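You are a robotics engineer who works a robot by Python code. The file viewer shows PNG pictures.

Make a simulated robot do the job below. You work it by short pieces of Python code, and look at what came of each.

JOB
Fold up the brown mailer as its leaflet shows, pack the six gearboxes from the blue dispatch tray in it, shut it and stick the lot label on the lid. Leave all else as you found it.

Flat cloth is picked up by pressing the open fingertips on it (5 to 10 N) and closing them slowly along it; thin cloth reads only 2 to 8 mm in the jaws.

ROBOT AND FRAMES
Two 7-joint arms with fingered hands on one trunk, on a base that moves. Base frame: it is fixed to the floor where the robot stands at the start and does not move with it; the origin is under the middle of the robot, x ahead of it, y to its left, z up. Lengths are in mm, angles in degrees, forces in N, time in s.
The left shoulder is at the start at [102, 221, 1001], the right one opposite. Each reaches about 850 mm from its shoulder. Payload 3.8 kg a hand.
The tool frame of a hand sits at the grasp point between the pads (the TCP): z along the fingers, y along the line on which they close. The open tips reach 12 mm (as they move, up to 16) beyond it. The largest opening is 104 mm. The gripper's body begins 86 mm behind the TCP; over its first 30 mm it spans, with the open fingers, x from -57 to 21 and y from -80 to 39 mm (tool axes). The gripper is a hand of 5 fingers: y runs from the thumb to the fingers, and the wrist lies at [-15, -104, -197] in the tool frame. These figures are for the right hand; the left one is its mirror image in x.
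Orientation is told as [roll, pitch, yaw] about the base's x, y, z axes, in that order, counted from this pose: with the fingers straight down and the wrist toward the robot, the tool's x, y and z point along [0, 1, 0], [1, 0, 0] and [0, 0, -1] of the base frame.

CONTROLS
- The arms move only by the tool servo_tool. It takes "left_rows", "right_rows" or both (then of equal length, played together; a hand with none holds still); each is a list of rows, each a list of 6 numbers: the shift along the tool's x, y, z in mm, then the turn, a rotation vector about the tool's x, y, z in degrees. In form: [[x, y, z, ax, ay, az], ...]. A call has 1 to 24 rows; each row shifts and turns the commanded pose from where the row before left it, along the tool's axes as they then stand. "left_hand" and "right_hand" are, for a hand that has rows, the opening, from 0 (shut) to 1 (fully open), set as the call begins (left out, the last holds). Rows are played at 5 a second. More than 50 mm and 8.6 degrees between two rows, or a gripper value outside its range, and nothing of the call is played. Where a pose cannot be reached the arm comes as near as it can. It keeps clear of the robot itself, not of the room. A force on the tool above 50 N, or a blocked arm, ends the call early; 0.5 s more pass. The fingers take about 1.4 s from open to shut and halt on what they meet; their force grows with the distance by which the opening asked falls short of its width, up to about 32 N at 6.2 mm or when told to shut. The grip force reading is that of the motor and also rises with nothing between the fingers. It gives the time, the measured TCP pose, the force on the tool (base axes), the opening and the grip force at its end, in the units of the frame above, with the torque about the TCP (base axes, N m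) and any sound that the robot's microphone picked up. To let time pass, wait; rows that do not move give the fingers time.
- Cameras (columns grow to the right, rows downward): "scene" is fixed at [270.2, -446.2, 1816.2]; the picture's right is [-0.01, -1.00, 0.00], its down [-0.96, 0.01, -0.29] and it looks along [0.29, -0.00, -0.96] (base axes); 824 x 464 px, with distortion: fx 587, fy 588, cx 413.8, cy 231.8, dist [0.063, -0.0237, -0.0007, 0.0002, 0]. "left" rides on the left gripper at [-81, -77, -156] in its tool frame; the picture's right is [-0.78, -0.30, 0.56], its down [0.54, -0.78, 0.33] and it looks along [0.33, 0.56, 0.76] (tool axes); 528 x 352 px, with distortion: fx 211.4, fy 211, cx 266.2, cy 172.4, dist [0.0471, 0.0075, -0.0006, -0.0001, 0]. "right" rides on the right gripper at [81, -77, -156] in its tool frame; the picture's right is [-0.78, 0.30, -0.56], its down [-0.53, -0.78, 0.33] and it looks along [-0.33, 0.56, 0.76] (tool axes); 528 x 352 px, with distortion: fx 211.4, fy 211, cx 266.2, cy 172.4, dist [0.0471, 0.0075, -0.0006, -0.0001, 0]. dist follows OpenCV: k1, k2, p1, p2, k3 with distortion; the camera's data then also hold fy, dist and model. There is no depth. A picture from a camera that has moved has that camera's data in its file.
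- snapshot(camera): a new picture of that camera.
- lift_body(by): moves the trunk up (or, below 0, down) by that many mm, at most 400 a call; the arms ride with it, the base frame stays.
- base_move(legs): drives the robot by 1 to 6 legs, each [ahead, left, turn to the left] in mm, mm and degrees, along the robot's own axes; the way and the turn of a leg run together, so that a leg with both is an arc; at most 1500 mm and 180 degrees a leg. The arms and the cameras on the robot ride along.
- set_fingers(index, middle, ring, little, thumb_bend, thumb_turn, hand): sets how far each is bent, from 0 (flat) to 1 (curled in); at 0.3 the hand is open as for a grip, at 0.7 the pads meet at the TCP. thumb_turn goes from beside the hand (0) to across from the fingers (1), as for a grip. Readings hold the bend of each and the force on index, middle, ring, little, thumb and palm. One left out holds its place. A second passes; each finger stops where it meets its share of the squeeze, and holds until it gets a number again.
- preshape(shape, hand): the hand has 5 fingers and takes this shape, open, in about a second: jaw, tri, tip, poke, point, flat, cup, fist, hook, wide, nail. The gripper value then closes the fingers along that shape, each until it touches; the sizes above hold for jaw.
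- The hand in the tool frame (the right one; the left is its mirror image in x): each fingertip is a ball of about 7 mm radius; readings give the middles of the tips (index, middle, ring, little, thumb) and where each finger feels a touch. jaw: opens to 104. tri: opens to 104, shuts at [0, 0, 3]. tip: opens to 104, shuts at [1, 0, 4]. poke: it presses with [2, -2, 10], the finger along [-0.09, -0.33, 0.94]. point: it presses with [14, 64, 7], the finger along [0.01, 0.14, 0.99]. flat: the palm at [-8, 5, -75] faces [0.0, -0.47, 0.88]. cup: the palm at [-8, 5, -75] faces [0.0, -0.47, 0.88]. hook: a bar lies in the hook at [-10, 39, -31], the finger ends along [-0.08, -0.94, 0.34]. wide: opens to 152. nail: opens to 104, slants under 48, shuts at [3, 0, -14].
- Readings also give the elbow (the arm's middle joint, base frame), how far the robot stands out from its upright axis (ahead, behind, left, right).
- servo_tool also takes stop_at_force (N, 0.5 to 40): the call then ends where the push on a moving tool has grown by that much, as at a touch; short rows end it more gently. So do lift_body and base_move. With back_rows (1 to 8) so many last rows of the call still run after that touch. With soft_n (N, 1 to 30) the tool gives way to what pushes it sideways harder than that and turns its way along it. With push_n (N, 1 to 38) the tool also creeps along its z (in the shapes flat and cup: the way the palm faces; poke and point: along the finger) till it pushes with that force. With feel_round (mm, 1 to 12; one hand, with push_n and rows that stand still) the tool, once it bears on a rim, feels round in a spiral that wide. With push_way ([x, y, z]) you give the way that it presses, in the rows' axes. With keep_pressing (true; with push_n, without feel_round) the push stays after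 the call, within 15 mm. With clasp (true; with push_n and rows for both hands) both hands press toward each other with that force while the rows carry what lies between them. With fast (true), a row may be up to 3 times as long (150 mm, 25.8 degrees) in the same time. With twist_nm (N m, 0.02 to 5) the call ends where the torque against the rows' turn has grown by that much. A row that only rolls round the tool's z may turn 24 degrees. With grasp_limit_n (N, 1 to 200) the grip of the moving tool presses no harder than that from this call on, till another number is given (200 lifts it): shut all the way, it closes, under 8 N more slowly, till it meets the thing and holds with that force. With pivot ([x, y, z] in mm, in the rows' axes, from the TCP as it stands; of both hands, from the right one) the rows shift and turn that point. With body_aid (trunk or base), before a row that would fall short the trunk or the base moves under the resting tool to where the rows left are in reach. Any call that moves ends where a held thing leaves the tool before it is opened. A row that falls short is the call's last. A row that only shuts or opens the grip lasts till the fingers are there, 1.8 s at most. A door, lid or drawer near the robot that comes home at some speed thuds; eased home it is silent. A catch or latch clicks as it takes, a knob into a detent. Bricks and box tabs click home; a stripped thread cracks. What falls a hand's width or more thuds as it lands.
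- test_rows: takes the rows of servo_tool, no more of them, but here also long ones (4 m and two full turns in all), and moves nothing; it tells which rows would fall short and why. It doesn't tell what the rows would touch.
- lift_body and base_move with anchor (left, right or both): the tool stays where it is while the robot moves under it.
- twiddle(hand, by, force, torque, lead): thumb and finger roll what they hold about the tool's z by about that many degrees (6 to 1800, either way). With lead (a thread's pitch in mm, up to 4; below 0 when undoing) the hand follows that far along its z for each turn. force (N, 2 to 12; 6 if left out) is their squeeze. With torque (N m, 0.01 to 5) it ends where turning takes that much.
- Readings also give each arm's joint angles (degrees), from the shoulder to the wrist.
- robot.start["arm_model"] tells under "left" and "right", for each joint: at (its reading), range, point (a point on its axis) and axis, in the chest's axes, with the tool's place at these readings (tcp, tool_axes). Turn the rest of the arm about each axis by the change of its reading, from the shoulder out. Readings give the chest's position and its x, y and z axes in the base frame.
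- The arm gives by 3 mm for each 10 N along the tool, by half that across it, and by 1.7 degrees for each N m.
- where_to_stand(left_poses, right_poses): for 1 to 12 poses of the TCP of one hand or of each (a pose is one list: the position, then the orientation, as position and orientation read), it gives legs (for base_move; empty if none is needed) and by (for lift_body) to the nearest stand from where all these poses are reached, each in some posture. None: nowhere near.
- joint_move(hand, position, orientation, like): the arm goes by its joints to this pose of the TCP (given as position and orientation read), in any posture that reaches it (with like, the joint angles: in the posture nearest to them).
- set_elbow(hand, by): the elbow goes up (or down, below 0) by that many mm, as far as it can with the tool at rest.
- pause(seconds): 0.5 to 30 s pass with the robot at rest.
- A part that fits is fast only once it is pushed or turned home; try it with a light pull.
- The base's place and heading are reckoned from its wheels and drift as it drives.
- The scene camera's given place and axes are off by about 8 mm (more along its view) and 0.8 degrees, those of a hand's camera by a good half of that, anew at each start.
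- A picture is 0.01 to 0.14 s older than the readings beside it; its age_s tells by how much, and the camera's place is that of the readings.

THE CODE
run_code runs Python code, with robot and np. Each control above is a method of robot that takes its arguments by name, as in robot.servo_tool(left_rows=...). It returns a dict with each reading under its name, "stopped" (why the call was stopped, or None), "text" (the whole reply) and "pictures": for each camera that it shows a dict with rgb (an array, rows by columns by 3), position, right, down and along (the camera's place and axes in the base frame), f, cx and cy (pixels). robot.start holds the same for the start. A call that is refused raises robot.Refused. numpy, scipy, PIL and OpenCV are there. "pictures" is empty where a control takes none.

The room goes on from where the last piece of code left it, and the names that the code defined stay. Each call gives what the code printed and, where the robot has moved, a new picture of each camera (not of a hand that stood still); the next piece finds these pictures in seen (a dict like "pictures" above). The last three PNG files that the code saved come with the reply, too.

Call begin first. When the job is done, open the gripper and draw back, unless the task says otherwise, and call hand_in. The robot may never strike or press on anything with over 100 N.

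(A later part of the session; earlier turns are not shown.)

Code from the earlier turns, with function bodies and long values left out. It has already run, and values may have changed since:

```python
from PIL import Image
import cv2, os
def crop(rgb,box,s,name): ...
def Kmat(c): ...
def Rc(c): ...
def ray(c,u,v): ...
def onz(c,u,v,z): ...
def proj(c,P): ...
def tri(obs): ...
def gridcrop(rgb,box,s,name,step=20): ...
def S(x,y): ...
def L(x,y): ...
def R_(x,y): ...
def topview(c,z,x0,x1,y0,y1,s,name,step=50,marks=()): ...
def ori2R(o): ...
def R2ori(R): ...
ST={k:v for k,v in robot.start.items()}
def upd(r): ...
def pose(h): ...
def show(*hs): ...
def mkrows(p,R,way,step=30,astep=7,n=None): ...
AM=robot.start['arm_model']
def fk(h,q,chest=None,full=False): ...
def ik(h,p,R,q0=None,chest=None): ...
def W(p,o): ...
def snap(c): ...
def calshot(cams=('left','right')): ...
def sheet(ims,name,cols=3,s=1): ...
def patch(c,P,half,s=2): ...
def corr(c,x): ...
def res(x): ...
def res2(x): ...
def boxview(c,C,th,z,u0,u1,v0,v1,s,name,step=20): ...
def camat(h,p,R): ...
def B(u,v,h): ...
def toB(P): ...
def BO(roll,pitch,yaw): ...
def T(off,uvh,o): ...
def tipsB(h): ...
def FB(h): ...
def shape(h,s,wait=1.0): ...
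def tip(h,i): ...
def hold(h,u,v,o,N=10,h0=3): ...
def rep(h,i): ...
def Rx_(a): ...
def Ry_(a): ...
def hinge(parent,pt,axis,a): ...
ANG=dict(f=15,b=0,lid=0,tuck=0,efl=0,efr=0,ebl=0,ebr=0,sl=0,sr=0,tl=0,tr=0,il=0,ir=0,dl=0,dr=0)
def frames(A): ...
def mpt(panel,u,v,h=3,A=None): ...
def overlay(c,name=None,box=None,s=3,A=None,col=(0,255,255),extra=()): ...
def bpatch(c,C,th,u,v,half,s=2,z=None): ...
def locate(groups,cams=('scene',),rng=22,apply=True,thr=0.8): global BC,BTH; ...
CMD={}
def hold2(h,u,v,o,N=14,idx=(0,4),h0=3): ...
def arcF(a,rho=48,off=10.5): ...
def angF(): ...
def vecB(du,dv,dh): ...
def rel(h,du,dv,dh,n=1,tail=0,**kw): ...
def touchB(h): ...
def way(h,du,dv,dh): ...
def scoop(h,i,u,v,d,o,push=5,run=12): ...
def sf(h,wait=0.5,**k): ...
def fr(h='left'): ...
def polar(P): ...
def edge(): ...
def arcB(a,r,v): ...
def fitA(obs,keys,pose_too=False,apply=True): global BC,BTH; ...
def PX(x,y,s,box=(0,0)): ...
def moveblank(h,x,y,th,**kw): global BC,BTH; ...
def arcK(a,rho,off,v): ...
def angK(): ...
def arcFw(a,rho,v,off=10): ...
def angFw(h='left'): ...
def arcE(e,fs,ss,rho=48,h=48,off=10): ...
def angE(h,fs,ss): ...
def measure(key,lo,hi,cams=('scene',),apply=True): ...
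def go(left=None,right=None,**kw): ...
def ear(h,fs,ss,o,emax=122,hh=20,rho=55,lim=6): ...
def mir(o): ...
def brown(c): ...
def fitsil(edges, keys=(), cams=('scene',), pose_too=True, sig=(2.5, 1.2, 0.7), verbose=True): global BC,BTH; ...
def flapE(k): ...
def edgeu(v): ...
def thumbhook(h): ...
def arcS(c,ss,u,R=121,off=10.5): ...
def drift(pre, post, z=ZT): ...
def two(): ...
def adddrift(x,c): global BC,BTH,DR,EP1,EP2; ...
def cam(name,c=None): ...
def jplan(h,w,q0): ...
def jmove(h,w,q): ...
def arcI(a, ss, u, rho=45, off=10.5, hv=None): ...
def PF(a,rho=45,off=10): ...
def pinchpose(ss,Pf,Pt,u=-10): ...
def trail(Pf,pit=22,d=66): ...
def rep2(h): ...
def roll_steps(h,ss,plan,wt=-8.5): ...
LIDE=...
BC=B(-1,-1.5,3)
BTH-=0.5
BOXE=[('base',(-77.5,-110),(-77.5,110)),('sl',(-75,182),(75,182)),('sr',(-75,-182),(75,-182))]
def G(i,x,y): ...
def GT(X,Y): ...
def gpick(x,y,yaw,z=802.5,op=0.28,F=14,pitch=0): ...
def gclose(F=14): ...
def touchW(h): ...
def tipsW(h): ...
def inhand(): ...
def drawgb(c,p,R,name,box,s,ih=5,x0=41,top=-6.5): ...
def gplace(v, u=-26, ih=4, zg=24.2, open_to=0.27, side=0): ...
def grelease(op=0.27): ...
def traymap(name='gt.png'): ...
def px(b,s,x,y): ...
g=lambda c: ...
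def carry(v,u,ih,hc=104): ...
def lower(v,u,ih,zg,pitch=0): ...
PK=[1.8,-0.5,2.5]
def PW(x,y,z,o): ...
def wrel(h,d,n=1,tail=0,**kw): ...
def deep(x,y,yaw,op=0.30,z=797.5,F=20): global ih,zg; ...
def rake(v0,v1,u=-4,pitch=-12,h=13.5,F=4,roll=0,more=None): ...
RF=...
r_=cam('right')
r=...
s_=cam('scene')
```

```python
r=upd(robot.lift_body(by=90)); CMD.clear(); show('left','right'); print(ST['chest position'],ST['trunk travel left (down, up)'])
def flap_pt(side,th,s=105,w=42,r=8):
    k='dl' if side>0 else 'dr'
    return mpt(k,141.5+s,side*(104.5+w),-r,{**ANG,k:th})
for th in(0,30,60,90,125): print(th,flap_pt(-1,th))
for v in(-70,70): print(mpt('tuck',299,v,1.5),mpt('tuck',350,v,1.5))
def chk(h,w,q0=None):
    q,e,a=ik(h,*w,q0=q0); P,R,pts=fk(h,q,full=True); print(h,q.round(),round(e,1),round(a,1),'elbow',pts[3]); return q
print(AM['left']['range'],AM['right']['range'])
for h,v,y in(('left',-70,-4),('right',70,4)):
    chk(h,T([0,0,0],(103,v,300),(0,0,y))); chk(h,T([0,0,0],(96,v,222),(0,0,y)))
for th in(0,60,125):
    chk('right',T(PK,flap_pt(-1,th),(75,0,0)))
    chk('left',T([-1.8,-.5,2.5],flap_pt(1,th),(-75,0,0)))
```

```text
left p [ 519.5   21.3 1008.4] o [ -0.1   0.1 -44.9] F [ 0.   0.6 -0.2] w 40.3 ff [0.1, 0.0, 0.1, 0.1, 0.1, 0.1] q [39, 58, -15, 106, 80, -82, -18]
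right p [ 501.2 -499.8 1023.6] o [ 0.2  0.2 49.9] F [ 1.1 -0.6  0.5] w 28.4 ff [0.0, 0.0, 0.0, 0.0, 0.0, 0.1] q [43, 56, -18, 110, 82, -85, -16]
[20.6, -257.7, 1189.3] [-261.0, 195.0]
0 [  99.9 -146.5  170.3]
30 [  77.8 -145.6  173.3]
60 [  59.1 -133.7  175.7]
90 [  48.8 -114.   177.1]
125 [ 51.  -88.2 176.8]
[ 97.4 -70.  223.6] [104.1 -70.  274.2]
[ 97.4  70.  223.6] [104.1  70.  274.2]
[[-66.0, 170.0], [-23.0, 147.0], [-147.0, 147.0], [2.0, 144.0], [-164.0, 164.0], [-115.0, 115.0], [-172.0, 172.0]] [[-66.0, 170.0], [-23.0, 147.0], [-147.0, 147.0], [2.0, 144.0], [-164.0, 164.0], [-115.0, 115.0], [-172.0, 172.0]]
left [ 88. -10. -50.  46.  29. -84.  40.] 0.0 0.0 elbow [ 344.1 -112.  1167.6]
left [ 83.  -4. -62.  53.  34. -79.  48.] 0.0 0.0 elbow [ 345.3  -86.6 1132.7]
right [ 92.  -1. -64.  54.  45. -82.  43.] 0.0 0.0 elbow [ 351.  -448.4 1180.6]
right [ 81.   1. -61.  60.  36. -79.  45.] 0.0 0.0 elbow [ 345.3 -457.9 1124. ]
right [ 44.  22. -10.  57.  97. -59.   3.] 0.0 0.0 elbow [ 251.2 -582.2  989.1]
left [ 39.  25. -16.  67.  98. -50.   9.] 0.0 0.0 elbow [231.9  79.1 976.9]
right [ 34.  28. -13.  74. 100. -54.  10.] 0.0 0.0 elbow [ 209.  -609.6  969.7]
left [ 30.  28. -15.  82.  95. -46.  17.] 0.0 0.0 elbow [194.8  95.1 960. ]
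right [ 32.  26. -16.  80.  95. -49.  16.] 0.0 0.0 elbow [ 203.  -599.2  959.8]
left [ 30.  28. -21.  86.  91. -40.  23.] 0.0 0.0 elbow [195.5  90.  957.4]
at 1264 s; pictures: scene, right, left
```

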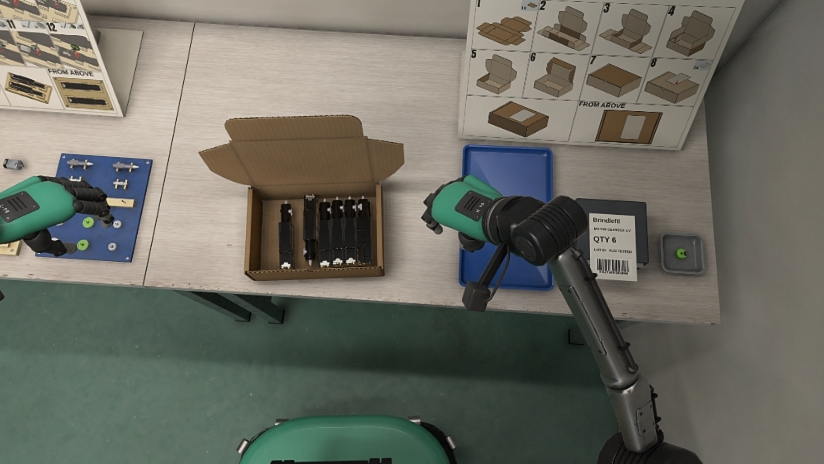

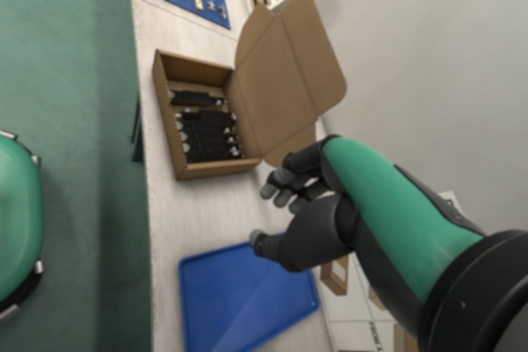

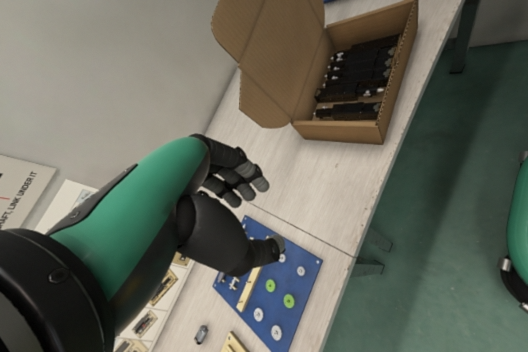

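```python
shape('right','poke',0.5)
r=go(left=[W([520,-20,1095],[0,0,-30]),T([0,0,0],(60,-20,315),(0,0,-8)),T([0,0,0],(103,-70,300),(0,0,-4))],left_hand=0.36,step=25,astep=5,tail=2); show('left')
r=go(right=[T(PK,(20,-225,200),(50,0,15)),T(PK,(115,-200,170),(75,0,0))],step=20,astep=6,tail=2); show('right')
l_=cam('left'); overlay(l_,'l.png',box=(130,100,430,352),s=3.5,extra=[tipsW('left')[i] for i in(0,1,2,4)])
r_=cam('right'); overlay(r_,'r.png',box=(100,50,400,302),s=3.5,extra=[tipsW('right')[0]]);
```

```text
right poke [[1.4, 0.8, 2.9], [-8.7, -3.5, -46.9], [-24.8, -6.9, -55.9], [-37.3, -8.2, -61.8], [5.8, -2.8, -39.6]]
left p [ 680.5 -339.7 1080.9] o [ 0.1 -0.1 -2.5] F [ 0.5  1.1 -0.3] w 39.6 ff [0.0, 0.0, 0.0, 0.1, 0.0, 0.0] q [93, -8, -60, 45, 39, -82, 44]
right p [ 697.1 -471.1  948.9] o [75.  -0.1  1.7] F [-0.3  0.1  0.3] w 0.0 ff [0.0, 0.0, 0.0, 0.1, 0.1, 0.1] q [54, 23, -9, 39, 100, -66, -6]
at 1275 s; pictures: scene, right, left, l.png, r.png
```

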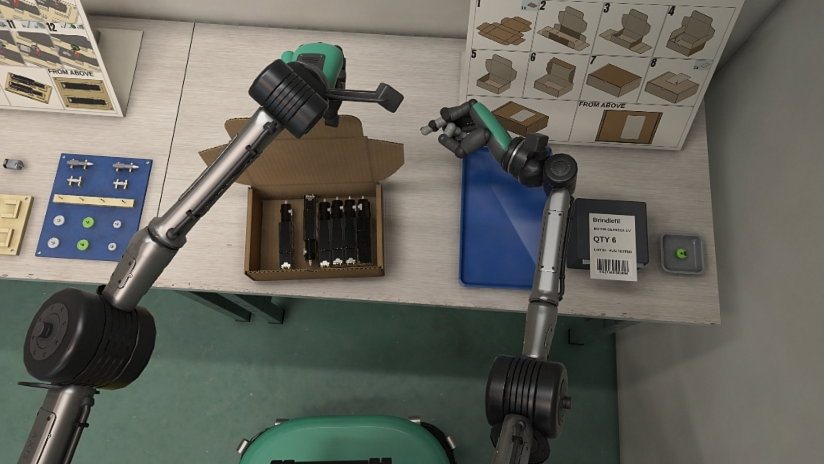

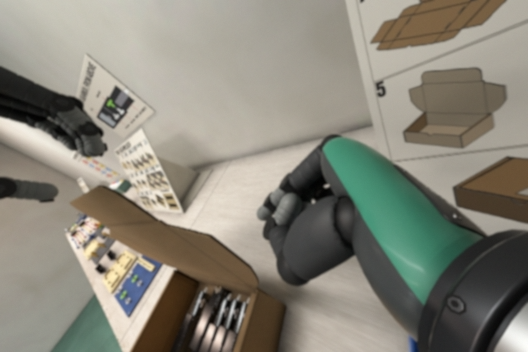

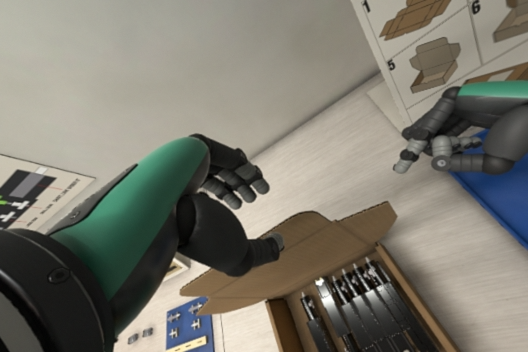

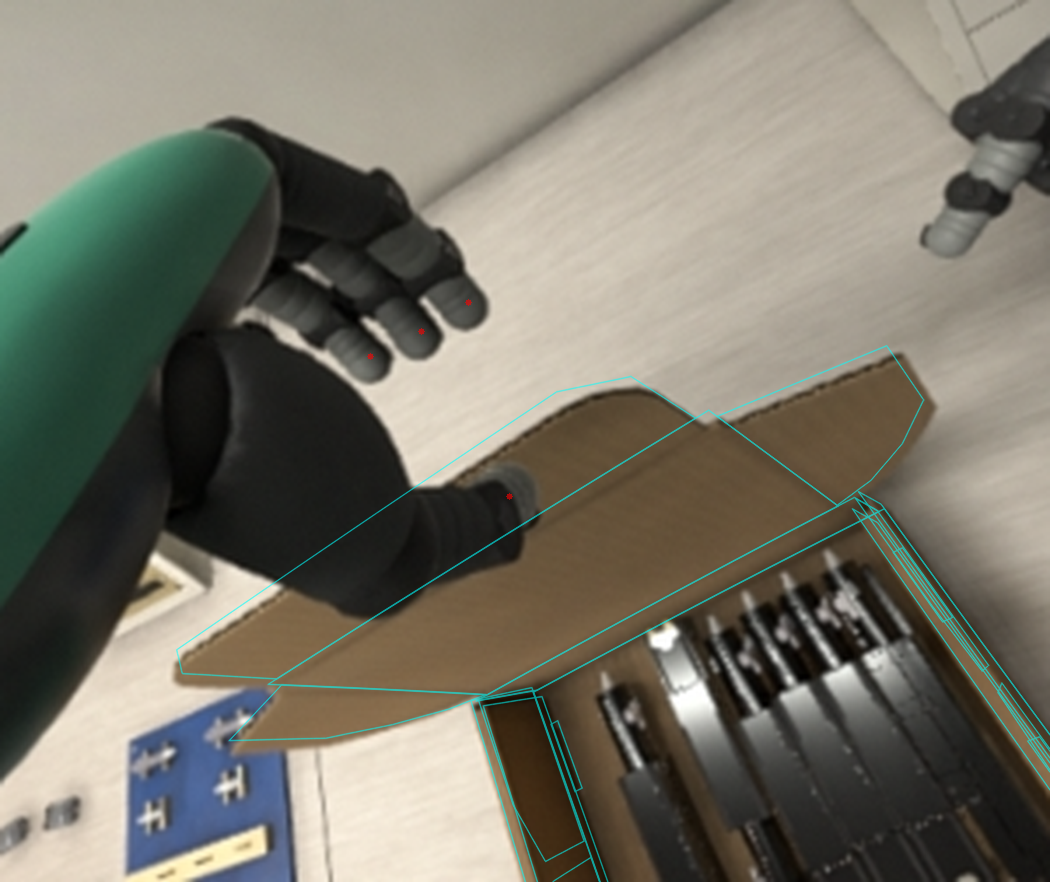

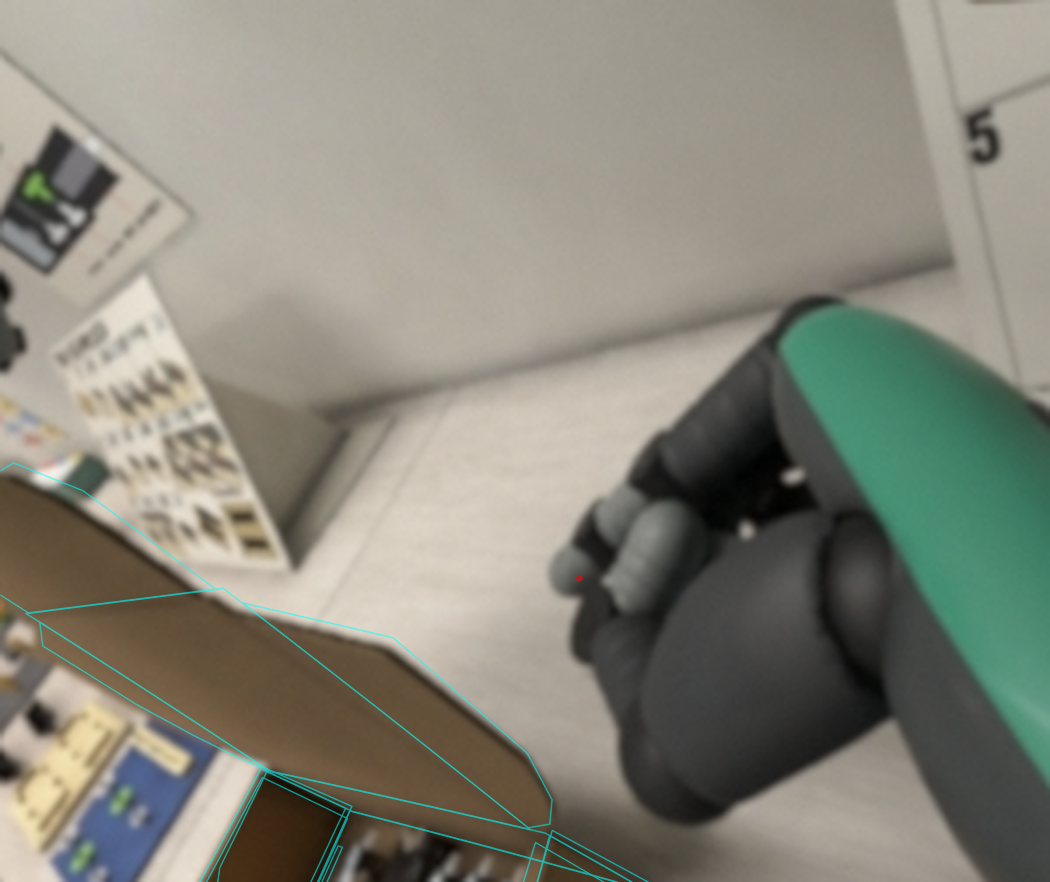

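```python
s_=cam('scene')
bl=(130,100); br=(100,50)
X,e=tri([(l_,*px(bl,3.5,900,353)),(r_,*px(br,3.5,388,650))]); print(toB(X),e,mpt('dr',265,-160,1.5))
X,e=tri([(l_,*px(bl,3.5,900,353)),(s_,403,143)]); print(toB(X),e)
X,e=tri([(l_,*px(bl,3.5,708,428)),(r_,*px(br,3.5,218,600))]); print(toB(X),e,mpt('lid',291,-100,1.5))
r=go(left=[T([0,0,0],(97,-70,280),(0,0,-4)),T([0,0,0],(93.5,-70,226),(0,0,-4))],step=6,stop_at_force=2.5,tail=2); show('left'); print(tipsB('left'))
l_=cam('left'); overlay(l_,'l.png',box=(130,100,430,352),s=3.5,extra=[tipsW('left')[i] for i in(0,1,2,4)])
r_=cam('right'); crop(r_['rgb'],(0,80,300,300),3.5,'r.png')
```

```text
[  89.  -161.6  190.7] [0.2, 0.2] [  92.9 -160.   189.9]
[  83.4 -160.9  211.9] [0.3, 0.3]
[  93.  -101.5  213.8] [0.7, 0.7] [  96.3 -100.   215.7]
left p [ 670.7 -338.3 1005.8] o [ 0.1 -0.1 -2.5] F [-0.8 -0.2  0.1] w 39.6 ff [0.0, 0.0, 0.0, 0.0, 0.1, 0.0] q [93, -1, -80, 54, 52, -73, 55]
[[120.4 -76.5 222.6]
 [122.3 -59.2 222.3]
 [123.1 -43.1 226.5]
 [126.6 -27.7 239.2]
 [ 67.9 -66.4 223.2]]
at 1278 s; pictures: scene, left, l.png, r.png
```

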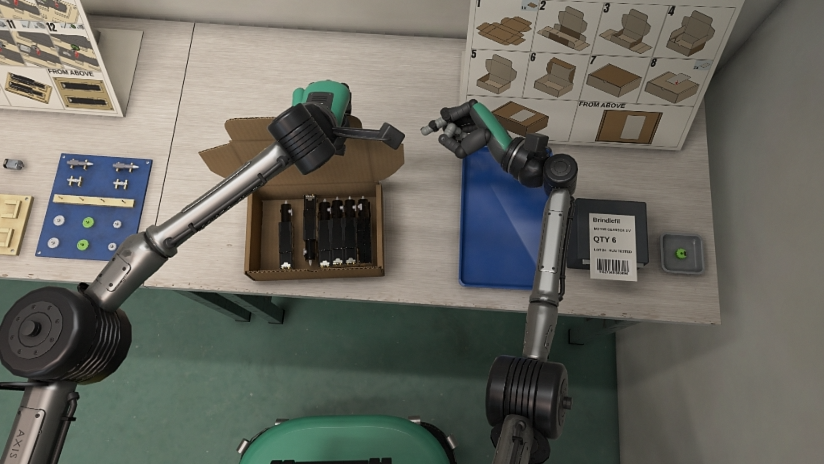

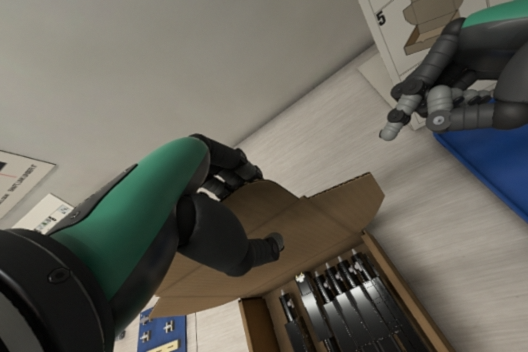

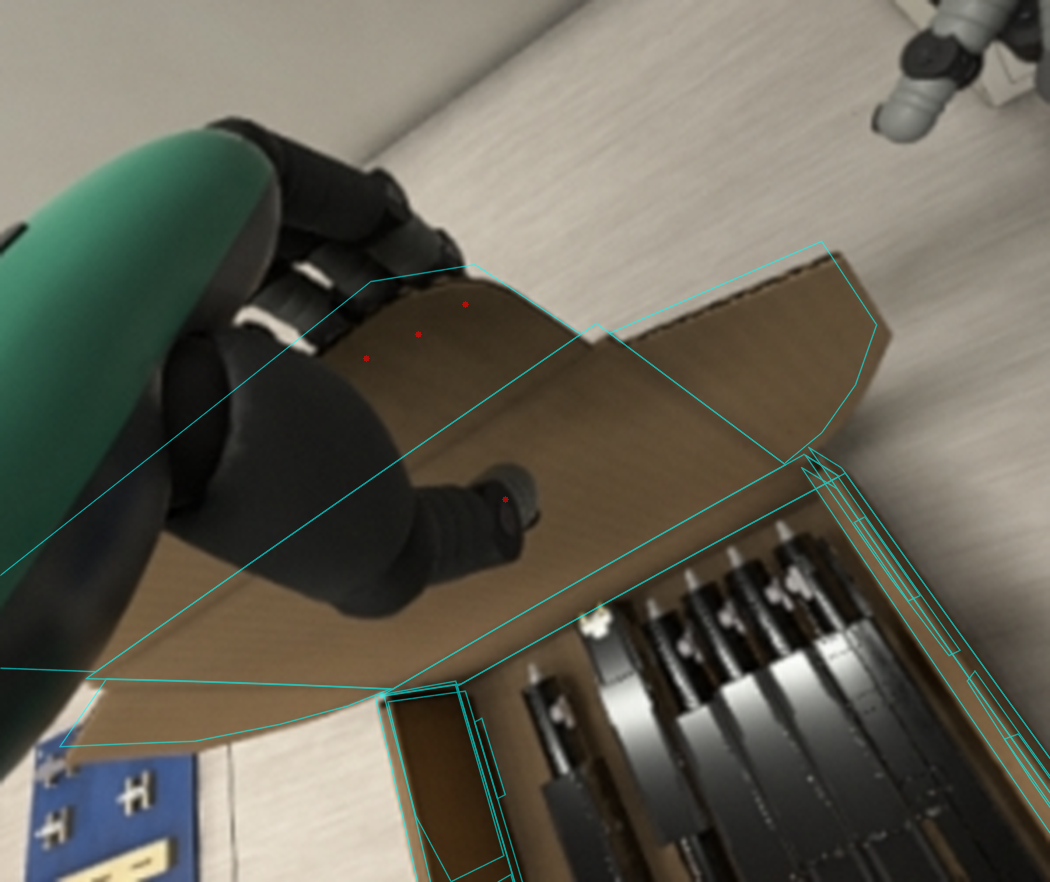

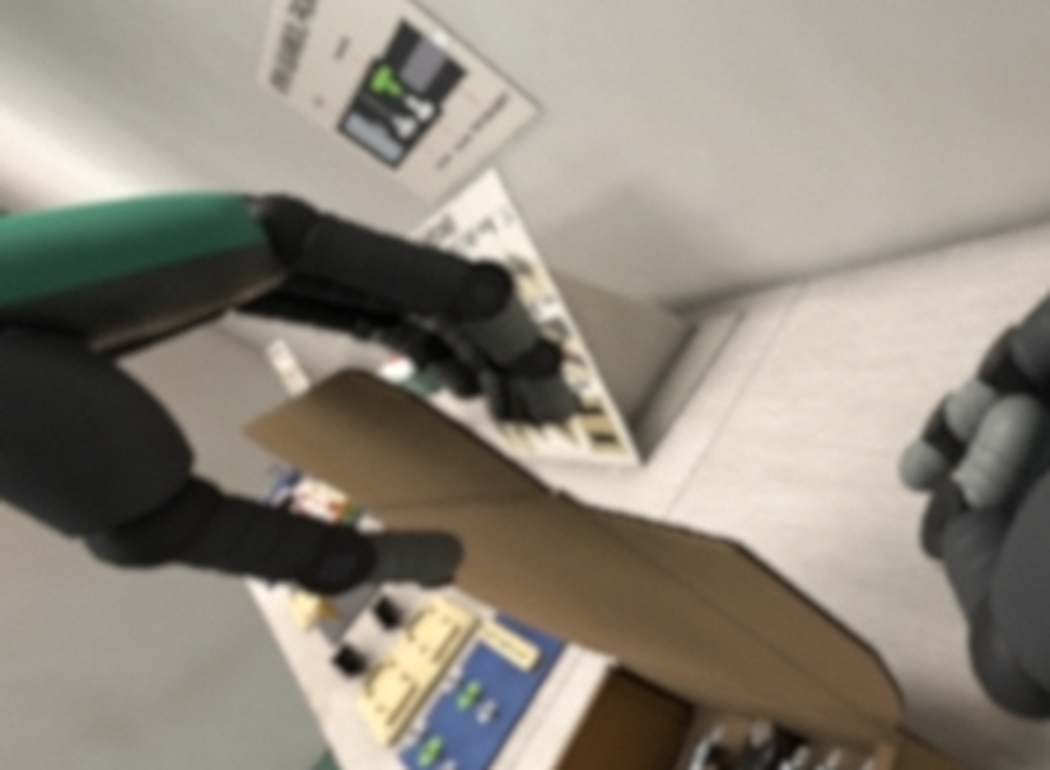

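```python
upd(robot.servo_tool(left_rows=[[0]*6]*9,left_hand=0.0,grasp_limit_n=16)); show('left'); print(tipsB('left'),touchB('left'))
ANG['lid']=-5.3
def arc(side,ths,o,s=103,w=42,r=8,pk=None):
    pk=pk or ([1.8,-.3,2.7] if side<0 else [-1.8,-.3,2.7])
    return [T(pk,flap_pt(side,t,s,w,r),o) for t in ths]
o=(75,0,0)
p0=flap_pt(-1,0,103,42,8)
r=go(right=[T(PK,p0+[12,-30,0],o),T(PK,p0+[8,0,0],o)],step=8,stop_at_force=2.5,tail=1); rep2('right')
assert not r['stopped']
r=go(right=arc(-1,range(0,46,5),o),step=4,stop_at_force=9,tail=3); rep2('right'); print(touchB('right'))
l_=cam('left'); overlay(l_,'l.png',box=(200,100,500,352),s=3.5,A={'dr':45},extra=[tipsW('right')[0]]);
```

```text
left p [ 669.7 -339.  1006.5] o [ 0.2 -0.1 -2.6] F [ 0.2  1.  -0.1] w 0.0 ff [5.9, 5.4, 2.2, 0.4, 14.0, 0.1] q [92, -1, -80, 54, 52, -74, 55]
[[ 97.6 -75.6 223.4]
 [ 96.3 -57.1 224.1]
 [ 98.2 -40.8 226.9]
 [ 97.8 -25.  239.5]
 [ 84.6 -68.2 224.5]] [[93.7, -75.5, 223.7], [93.6, -57.4, 223.5], [92.5, -40.8, 227.1], [92.3, -25.9, 239.5], [89.3, -68.5, 224.2]]
  idx [ 105.5 -145.9  168.2] mid [ 101.4 -196.6  171.4] th [ 101.6 -187.4  184.5] F [ 0.2 -0.2  0.6] ff [0.0, 0.0, 0.0, 0.0, 0.0, 0.0] w 0.0 oF [0.1 1.1 0.1]
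  idx [  64.8 -141.5  171.6] mid [  61.7 -192.7  174.5] th [  61.9 -183.5  187.6] F [ 4.5 -0.8 -0.2] ff [3.4, 0.0, 0.1, 0.1, 0.0, 0.1] w 0.0 oF [-4.1  0.2  0.6]
[[60.9, -139.1, 173.8], None, None, None, None]
at 1289 s; pictures: scene, right, left, l.png
```

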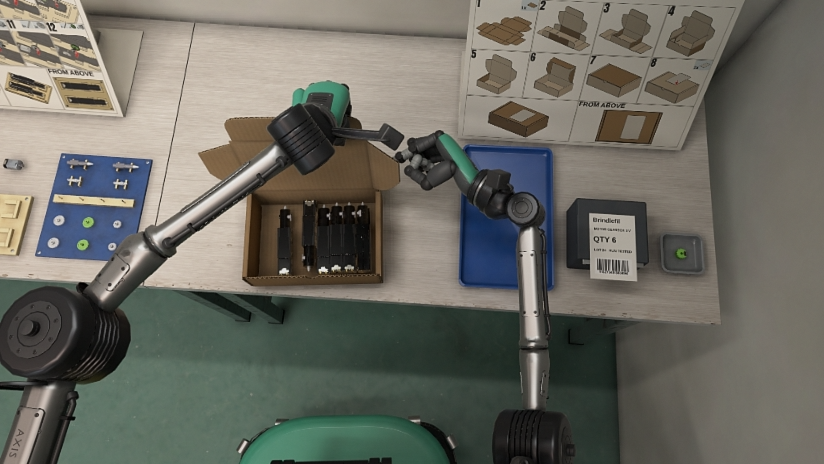

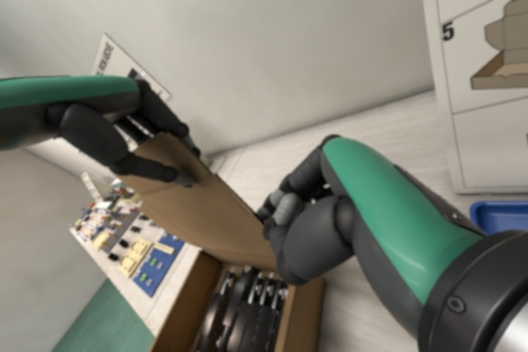

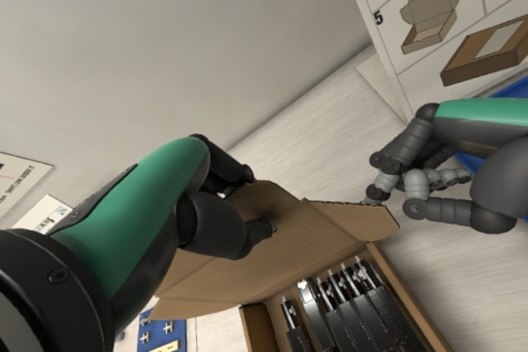

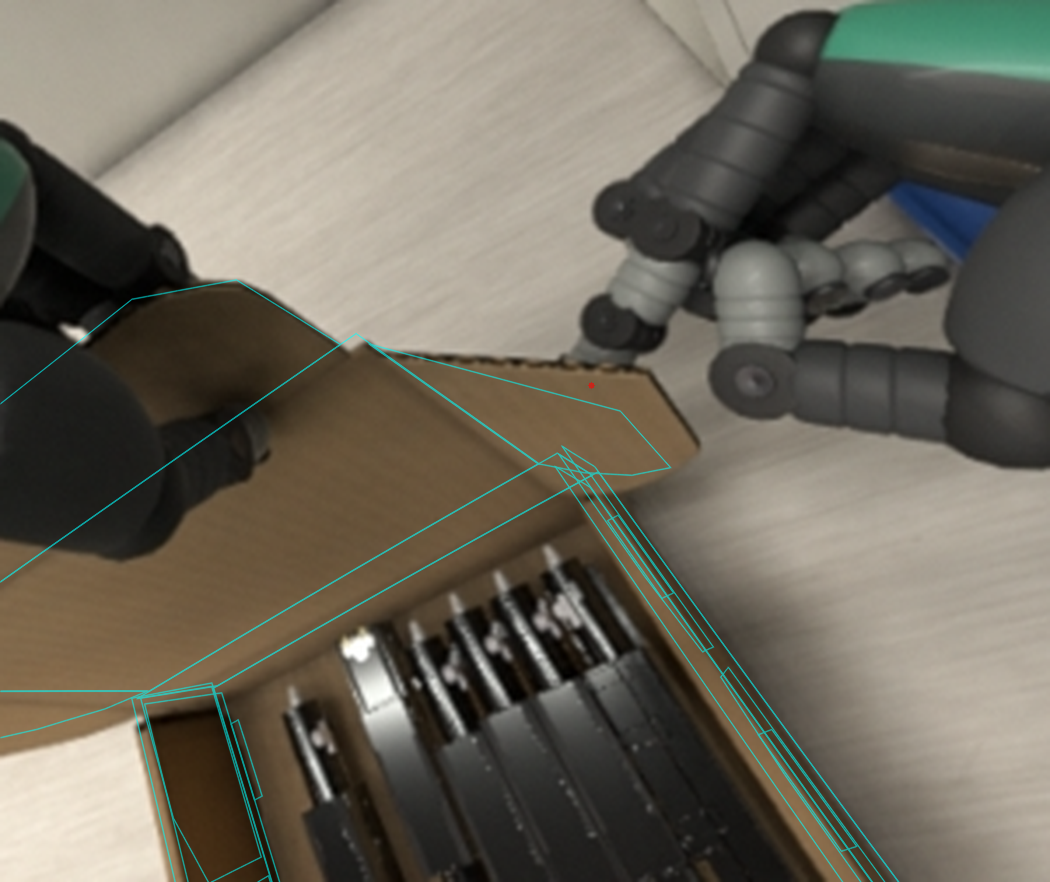

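```python
def lidfit():
    # keep the tuck crease at the pinch
    pass
tw=np.mean([touchW('left')[i] for i in(0,1,4)],0)
fitsil(BOXE)
def setlid(tw):
    u=toB(tw)[0]; best=min(np.arange(-20,20,.1),key=lambda a:abs(mpt('lid',299,0,1.5,{**ANG,'lid':a})[0]-u)); ANG['lid']=float(best); print('lid',round(best,1))
setlid(tw)
print(tipsB('right')[0],[flap_pt(-1,t,103,42,6) for t in(35,40,45)])
r=go(right=arc(-1,range(50,91,5),o,r=7),step=4,stop_at_force=9,tail=3); rep2('right'); print(touchB('right'))
fitsil(BOXE); setlid(np.mean([touchW('left')[i] for i in(0,1,4)],0))
l_=cam('left'); overlay(l_,'l.png',box=(200,100,500,352),s=3.5,A={'dr':90},extra=[tipsW('right')[0]]);
```

```text
box [ 587.  -269.   782.6] 1.27 {} score 0.126
lid 0.7
[  52.1 -144.2  171.6] [array([  59.2, -143.2,  170.6]), array([  55.9, -141.5,  170.6]), array([  52.8, -139.5,  170.6])]
  idx [  33.7 -116.6  172.8] mid [  30.8 -166.7  173.9] th [  30.6 -157.1  185.9] F [ 1.5 -2.5  1.2] ff [3.0, 0.1, 0.1, 0.0, 0.0, 0.0] w 0.0 oF [-1.3  2.6  0.2]
[[37.5, -108.9, 172.2], None, None, None, None]
box [ 586.2 -267.5  782.6] 3.35 {} score 0.131
lid 1.0
at 1291 s; pictures: scene, right, l.png
```

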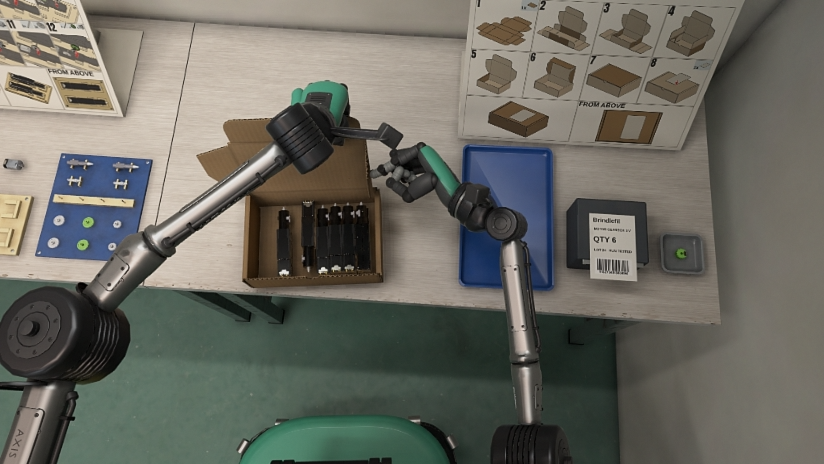

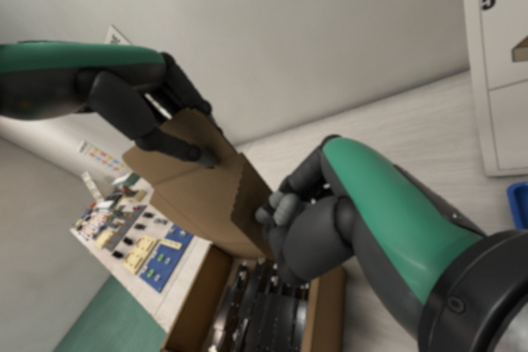

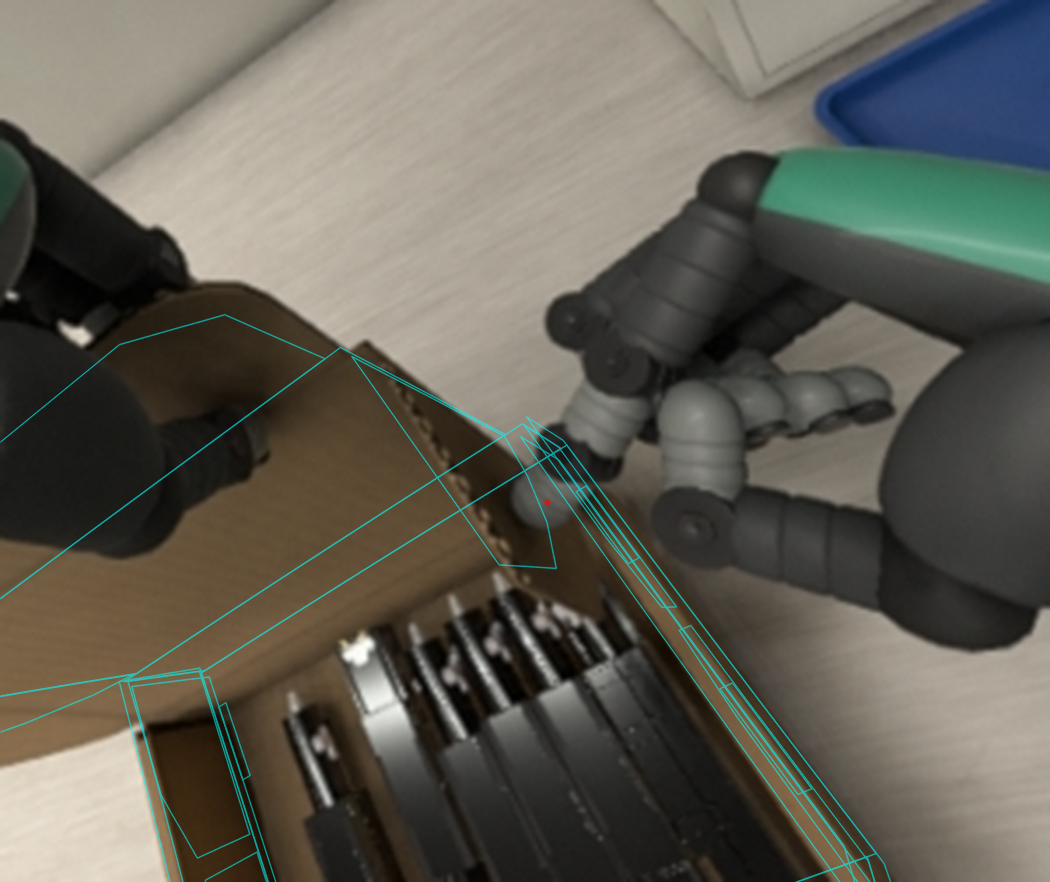

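```python
import io,contextlib,re
def fitbox(edges=None,keys=(),c=None,c0=None,dus=(-14,-7,0,7,14),dvs=(0,),quiet=False):
    global BC,BTH
    c=c or cam('scene'); edges=edges or BOXE
    if c0: BC=np.array([c0[0],c0[1],BC[2]]); BTH=c0[2]
    b0,t0,A0=BC.copy(),BTH,dict(ANG); res=[]
    for du in dus:
        for dv in dvs:
            BC=b0+[du,dv,0]; BTH=t0; ANG.update(A0); f=io.StringIO()
            with contextlib.redirect_stdout(f): fitsil(edges,keys=keys,cams=(c,),sig=(1.5,0.7))
            res.append((float(f.getvalue().split('score')[1]),BC.copy(),BTH,dict(ANG)))
    res.sort(key=lambda x:-x[0]); sc,BC,BTH,A=res[0]; ANG.update(A)
    if not quiet: print('box',BC,round(BTH,2),sc,{k:round(ANG[k],1) for k in keys})
    return c
s_=fitbox(c0=(565,-271,0))
setlid(np.mean([touchW('left')[i] for i in(0,1,4)],0))
overlay(s_,'sc.png',box=(180,100,440,300),s=4,A={'dr':85})
overlay(l_,'l.png',box=(200,100,500,352),s=3.5,A={'dr':85},extra=[tipsW('right')[0]]); print(tipsB('right')[0],touchB('right'))
```

```text
box [ 561.6 -268.1  782.6] 1.42 0.196 {}
lid -8.8
[  58.8 -118.2  172.8] [[62.6, -110.5, 172.2], None, None, None, None]
at 1291 s; pictures: sc.png, l.png
```

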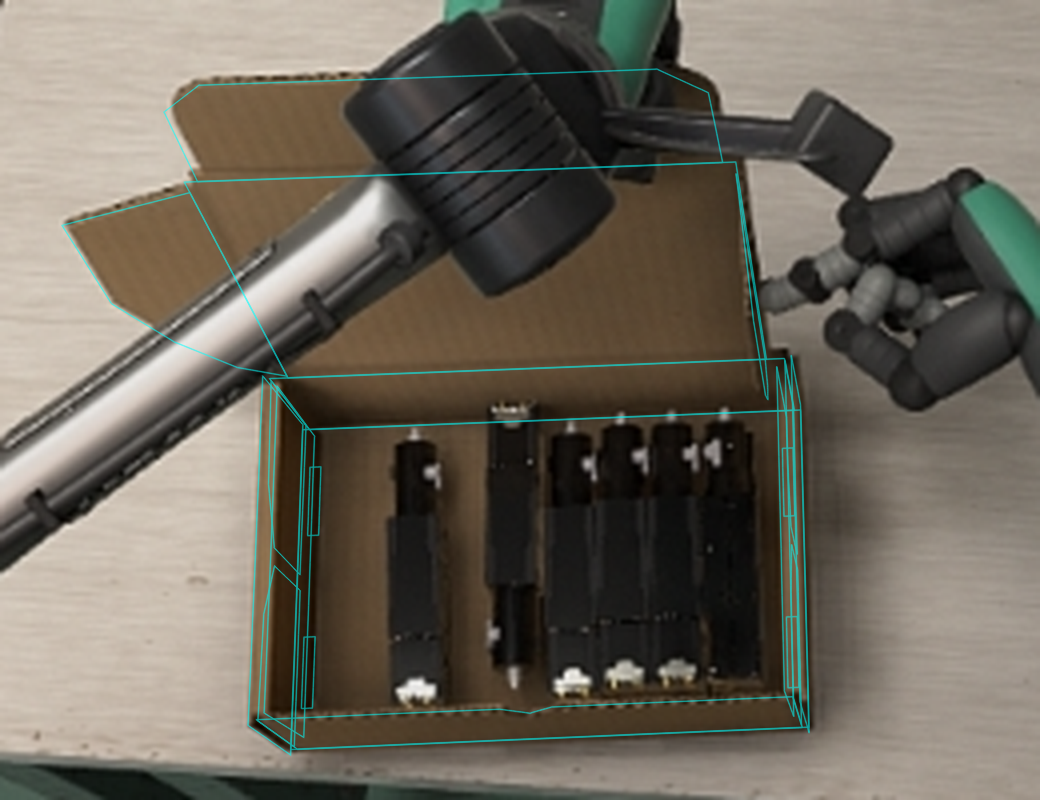

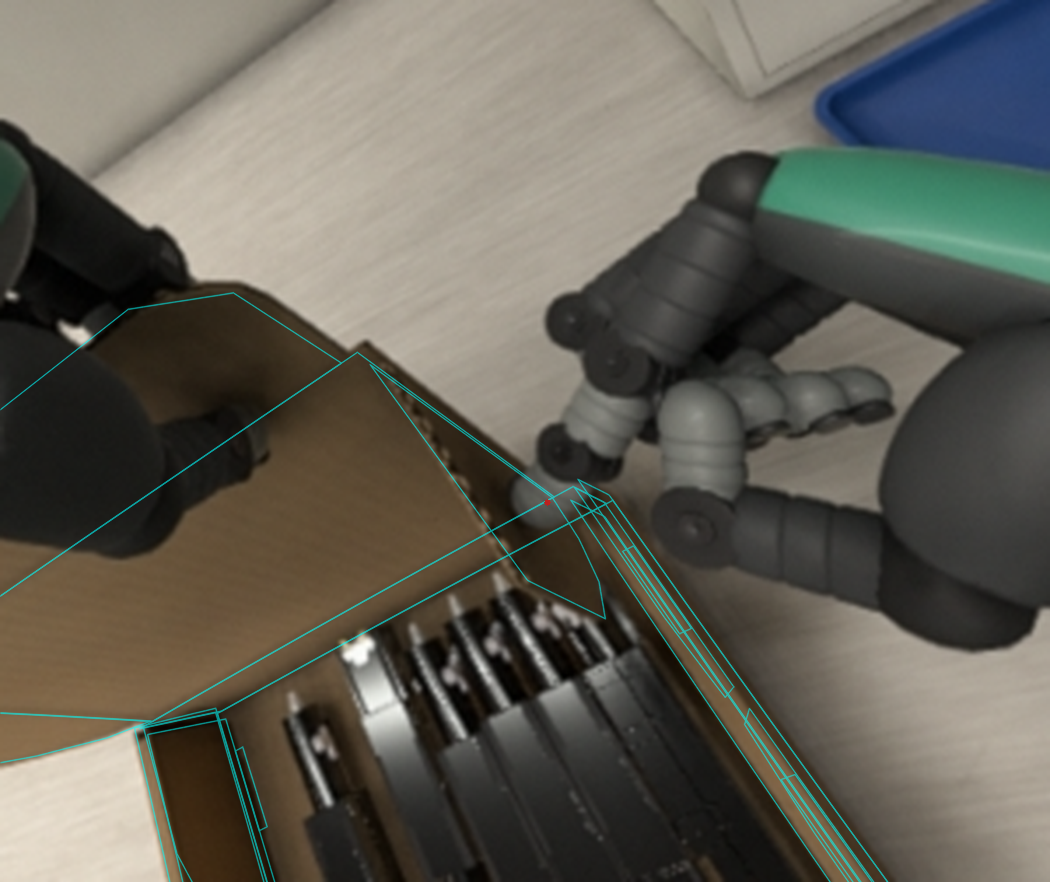

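```python
print(flap_pt(-1,87,103,36,10))
r=go(right=arc(-1,range(90,116,5),o,w=39,r=10),step=3,stop_at_force=9,tail=3); rep2('right'); print(touchB('right'))
l1=cam('left')
r=go(right=arc(-1,range(110,59,-10),o,w=39,r=10),step=6,tail=3); rep2('right')
l2=cam('left'); s_=fitbox(dus=(-4,0,4)); setlid(np.mean([touchW('left')[i] for i in(0,1,4)],0))
def fan(c,k,angs,name,box,s):
    im=np.array(Image.fromarray(c['rgb']).crop(box).resize((int((box[2]-box[0])*s),int((box[3]-box[1])*s)),Image.LANCZOS)); sd=1 if k=='dl' else -1
    for a in angs:
        A={**ANG,k:a}; uv=(proj(c,[B(*mpt(k,*p,1.5,A)) for p in((284,sd*105),(265,sd*160))])-box[:2]+.5)*s
        cv2.circle(im,tuple(uv[1].astype(int)),2,(0,255,255),-1); cv2.circle(im,tuple(uv[0].astype(int)),2,(255,0,0),-1); cv2.putText(im,str(a),tuple((uv[1]+[-12,18]).astype(int)),0,.45,(0,255,255),1)
    if name: Image.fromarray(im).save(name)
    return im
Image.fromarray(np.hstack([fan(c,'dr',range(70,131,10),None,(270,180,400,310),5) for c in(l1,l2)])).save('l.png')
fan(s_,'dr',range(70,131,20),'sc.png',(330,120,410,210),9);
```

```text
[  59.4 -117.9  175. ]
  idx [ 54.8 -98.4 175.4] mid [  51.1 -149.4  178.3] th [  50.9 -139.8  190.4] F [-0.6 -2.4 -0.5] ff [2.2, 0.0, 0.0, 0.0, 0.0, 0.0] w 0.0 oF [0.8 2.4 0.4]
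[[57.8, -90.4, 177.0], None, None, None, None]
  idx [  68.4 -137.   173.3] mid [  63.  -187.9  175.9] th [  64.1 -178.2  188.6] F [ 0.2 -0.1 -0.5] ff [0.0, 0.0, 0.1, 0.0, 0.1, 0.0] w 0.0 oF [-0.1  0.3  0.5]
box [ 568.3 -257.7  782.6] 4.95 0.136 {}
lid -3.8
at 1298 s; pictures: scene, right, l.png, sc.png
```

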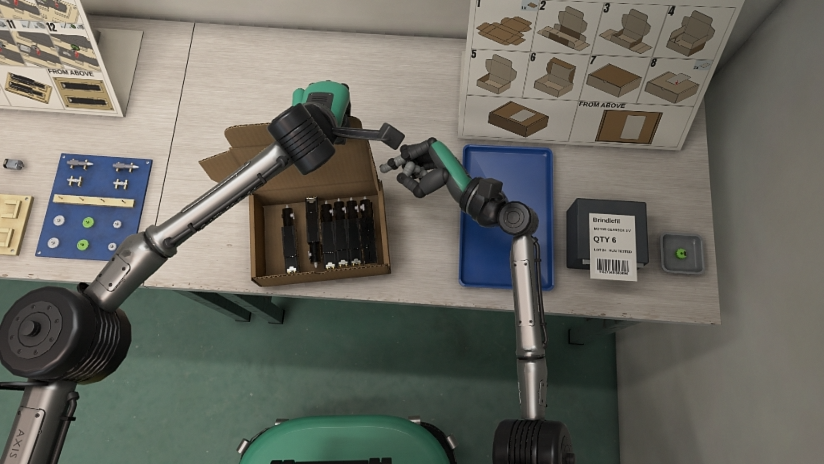

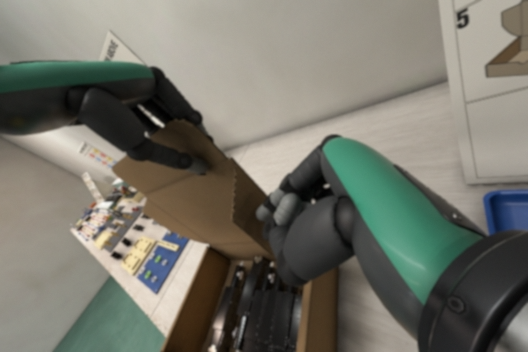

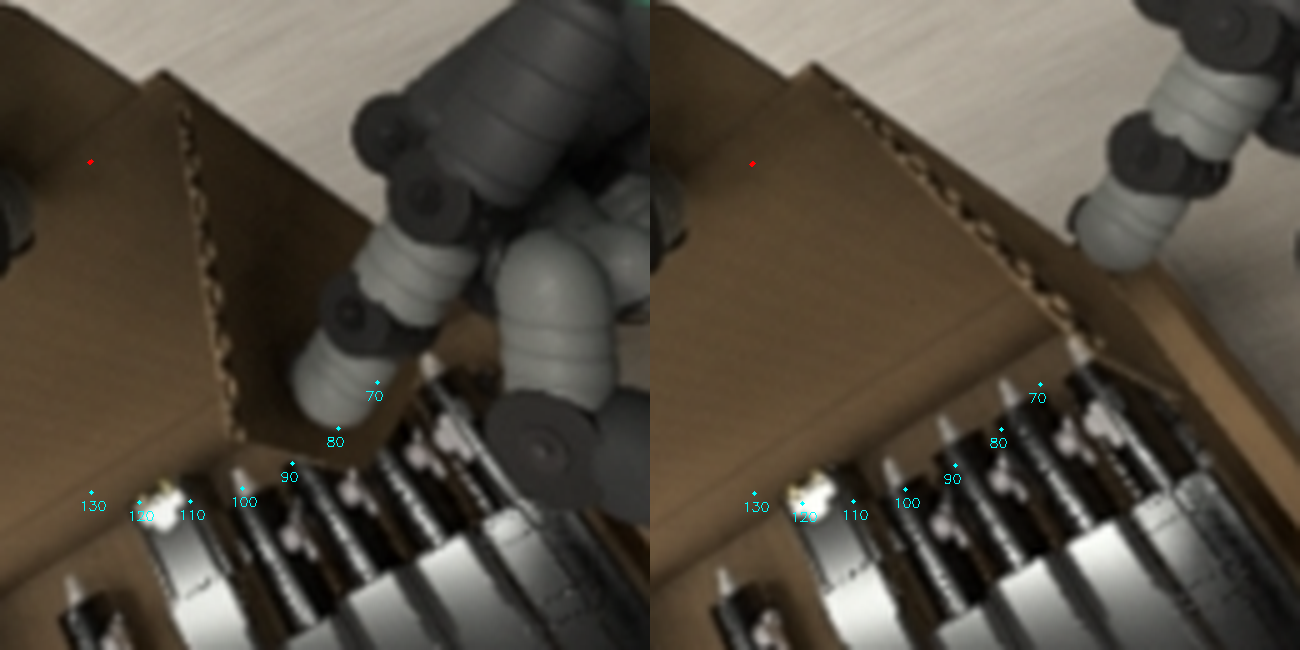

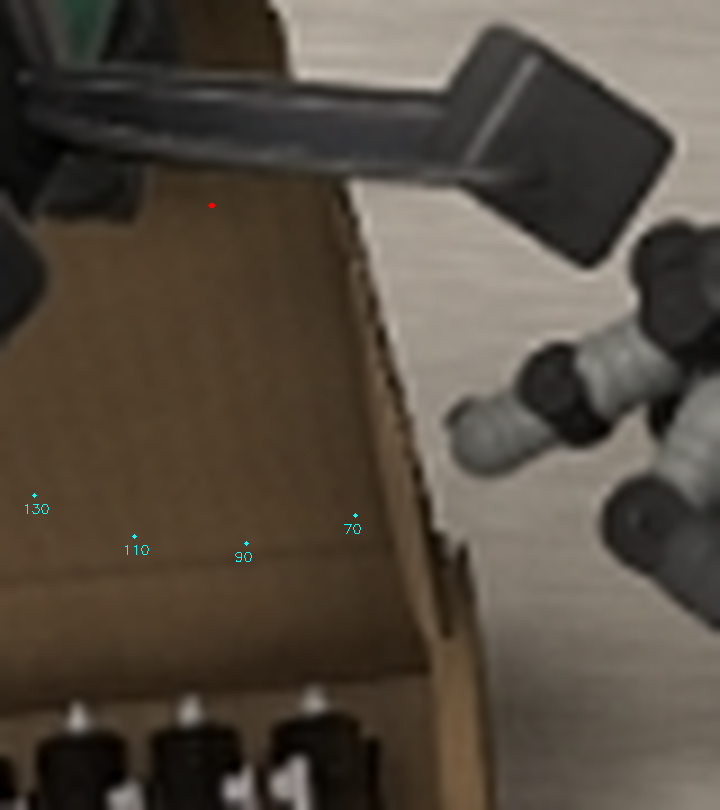

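```python
def fitbox2(edges,keys=(),c=None,c0=None,dus=(-8,0,8),dvs=(-8,0,8),dts=(-3,0,3)):
    global BC,BTH
    c=c or cam('scene')
    if c0: BC=np.array([c0[0],c0[1],BC[2]]); BTH=c0[2]
    b0,t0,A0=BC.copy(),BTH,dict(ANG); res=[]
    for du in dus:
      for dv in dvs:
        for dt in dts:
            BC=b0+[du,dv,0]; BTH=t0+dt; ANG.update(A0); f=io.StringIO()
            with contextlib.redirect_stdout(f): fitsil(edges,keys=keys,cams=(c,),sig=(2,0.7))
            res.append((float(f.getvalue().split('score')[1]),BC.copy(),BTH,dict(ANG)))
    res.sort(key=lambda x:-x[0]); sc,BC,BTH,A=res[0]; ANG.update(A)
    print('box',BC,round(BTH,2),sc,{k:round(ANG[k],1) for k in keys}); return c
ANG['lid']=-8
import time; t=time.time()
s_=fitbox2(BOXE+LIDE[:2],keys=('lid',),c0=(565,-281,5)); print(time.time()-t)
overlay(s_,'sc.png',box=(180,100,440,300),s=4,A={'dr':75})
Image.fromarray(np.hstack([fan(c,'dr',range(70,131,10),None,(270,180,400,310),5) for c in(l1,l2)])).save('l.png')
```

```text
box [ 569.9 -278.   782.6] 5.11 0.239 {'lid': -6.2}
6.596312999725342
at 1298 s; pictures: sc.png, l.png
```

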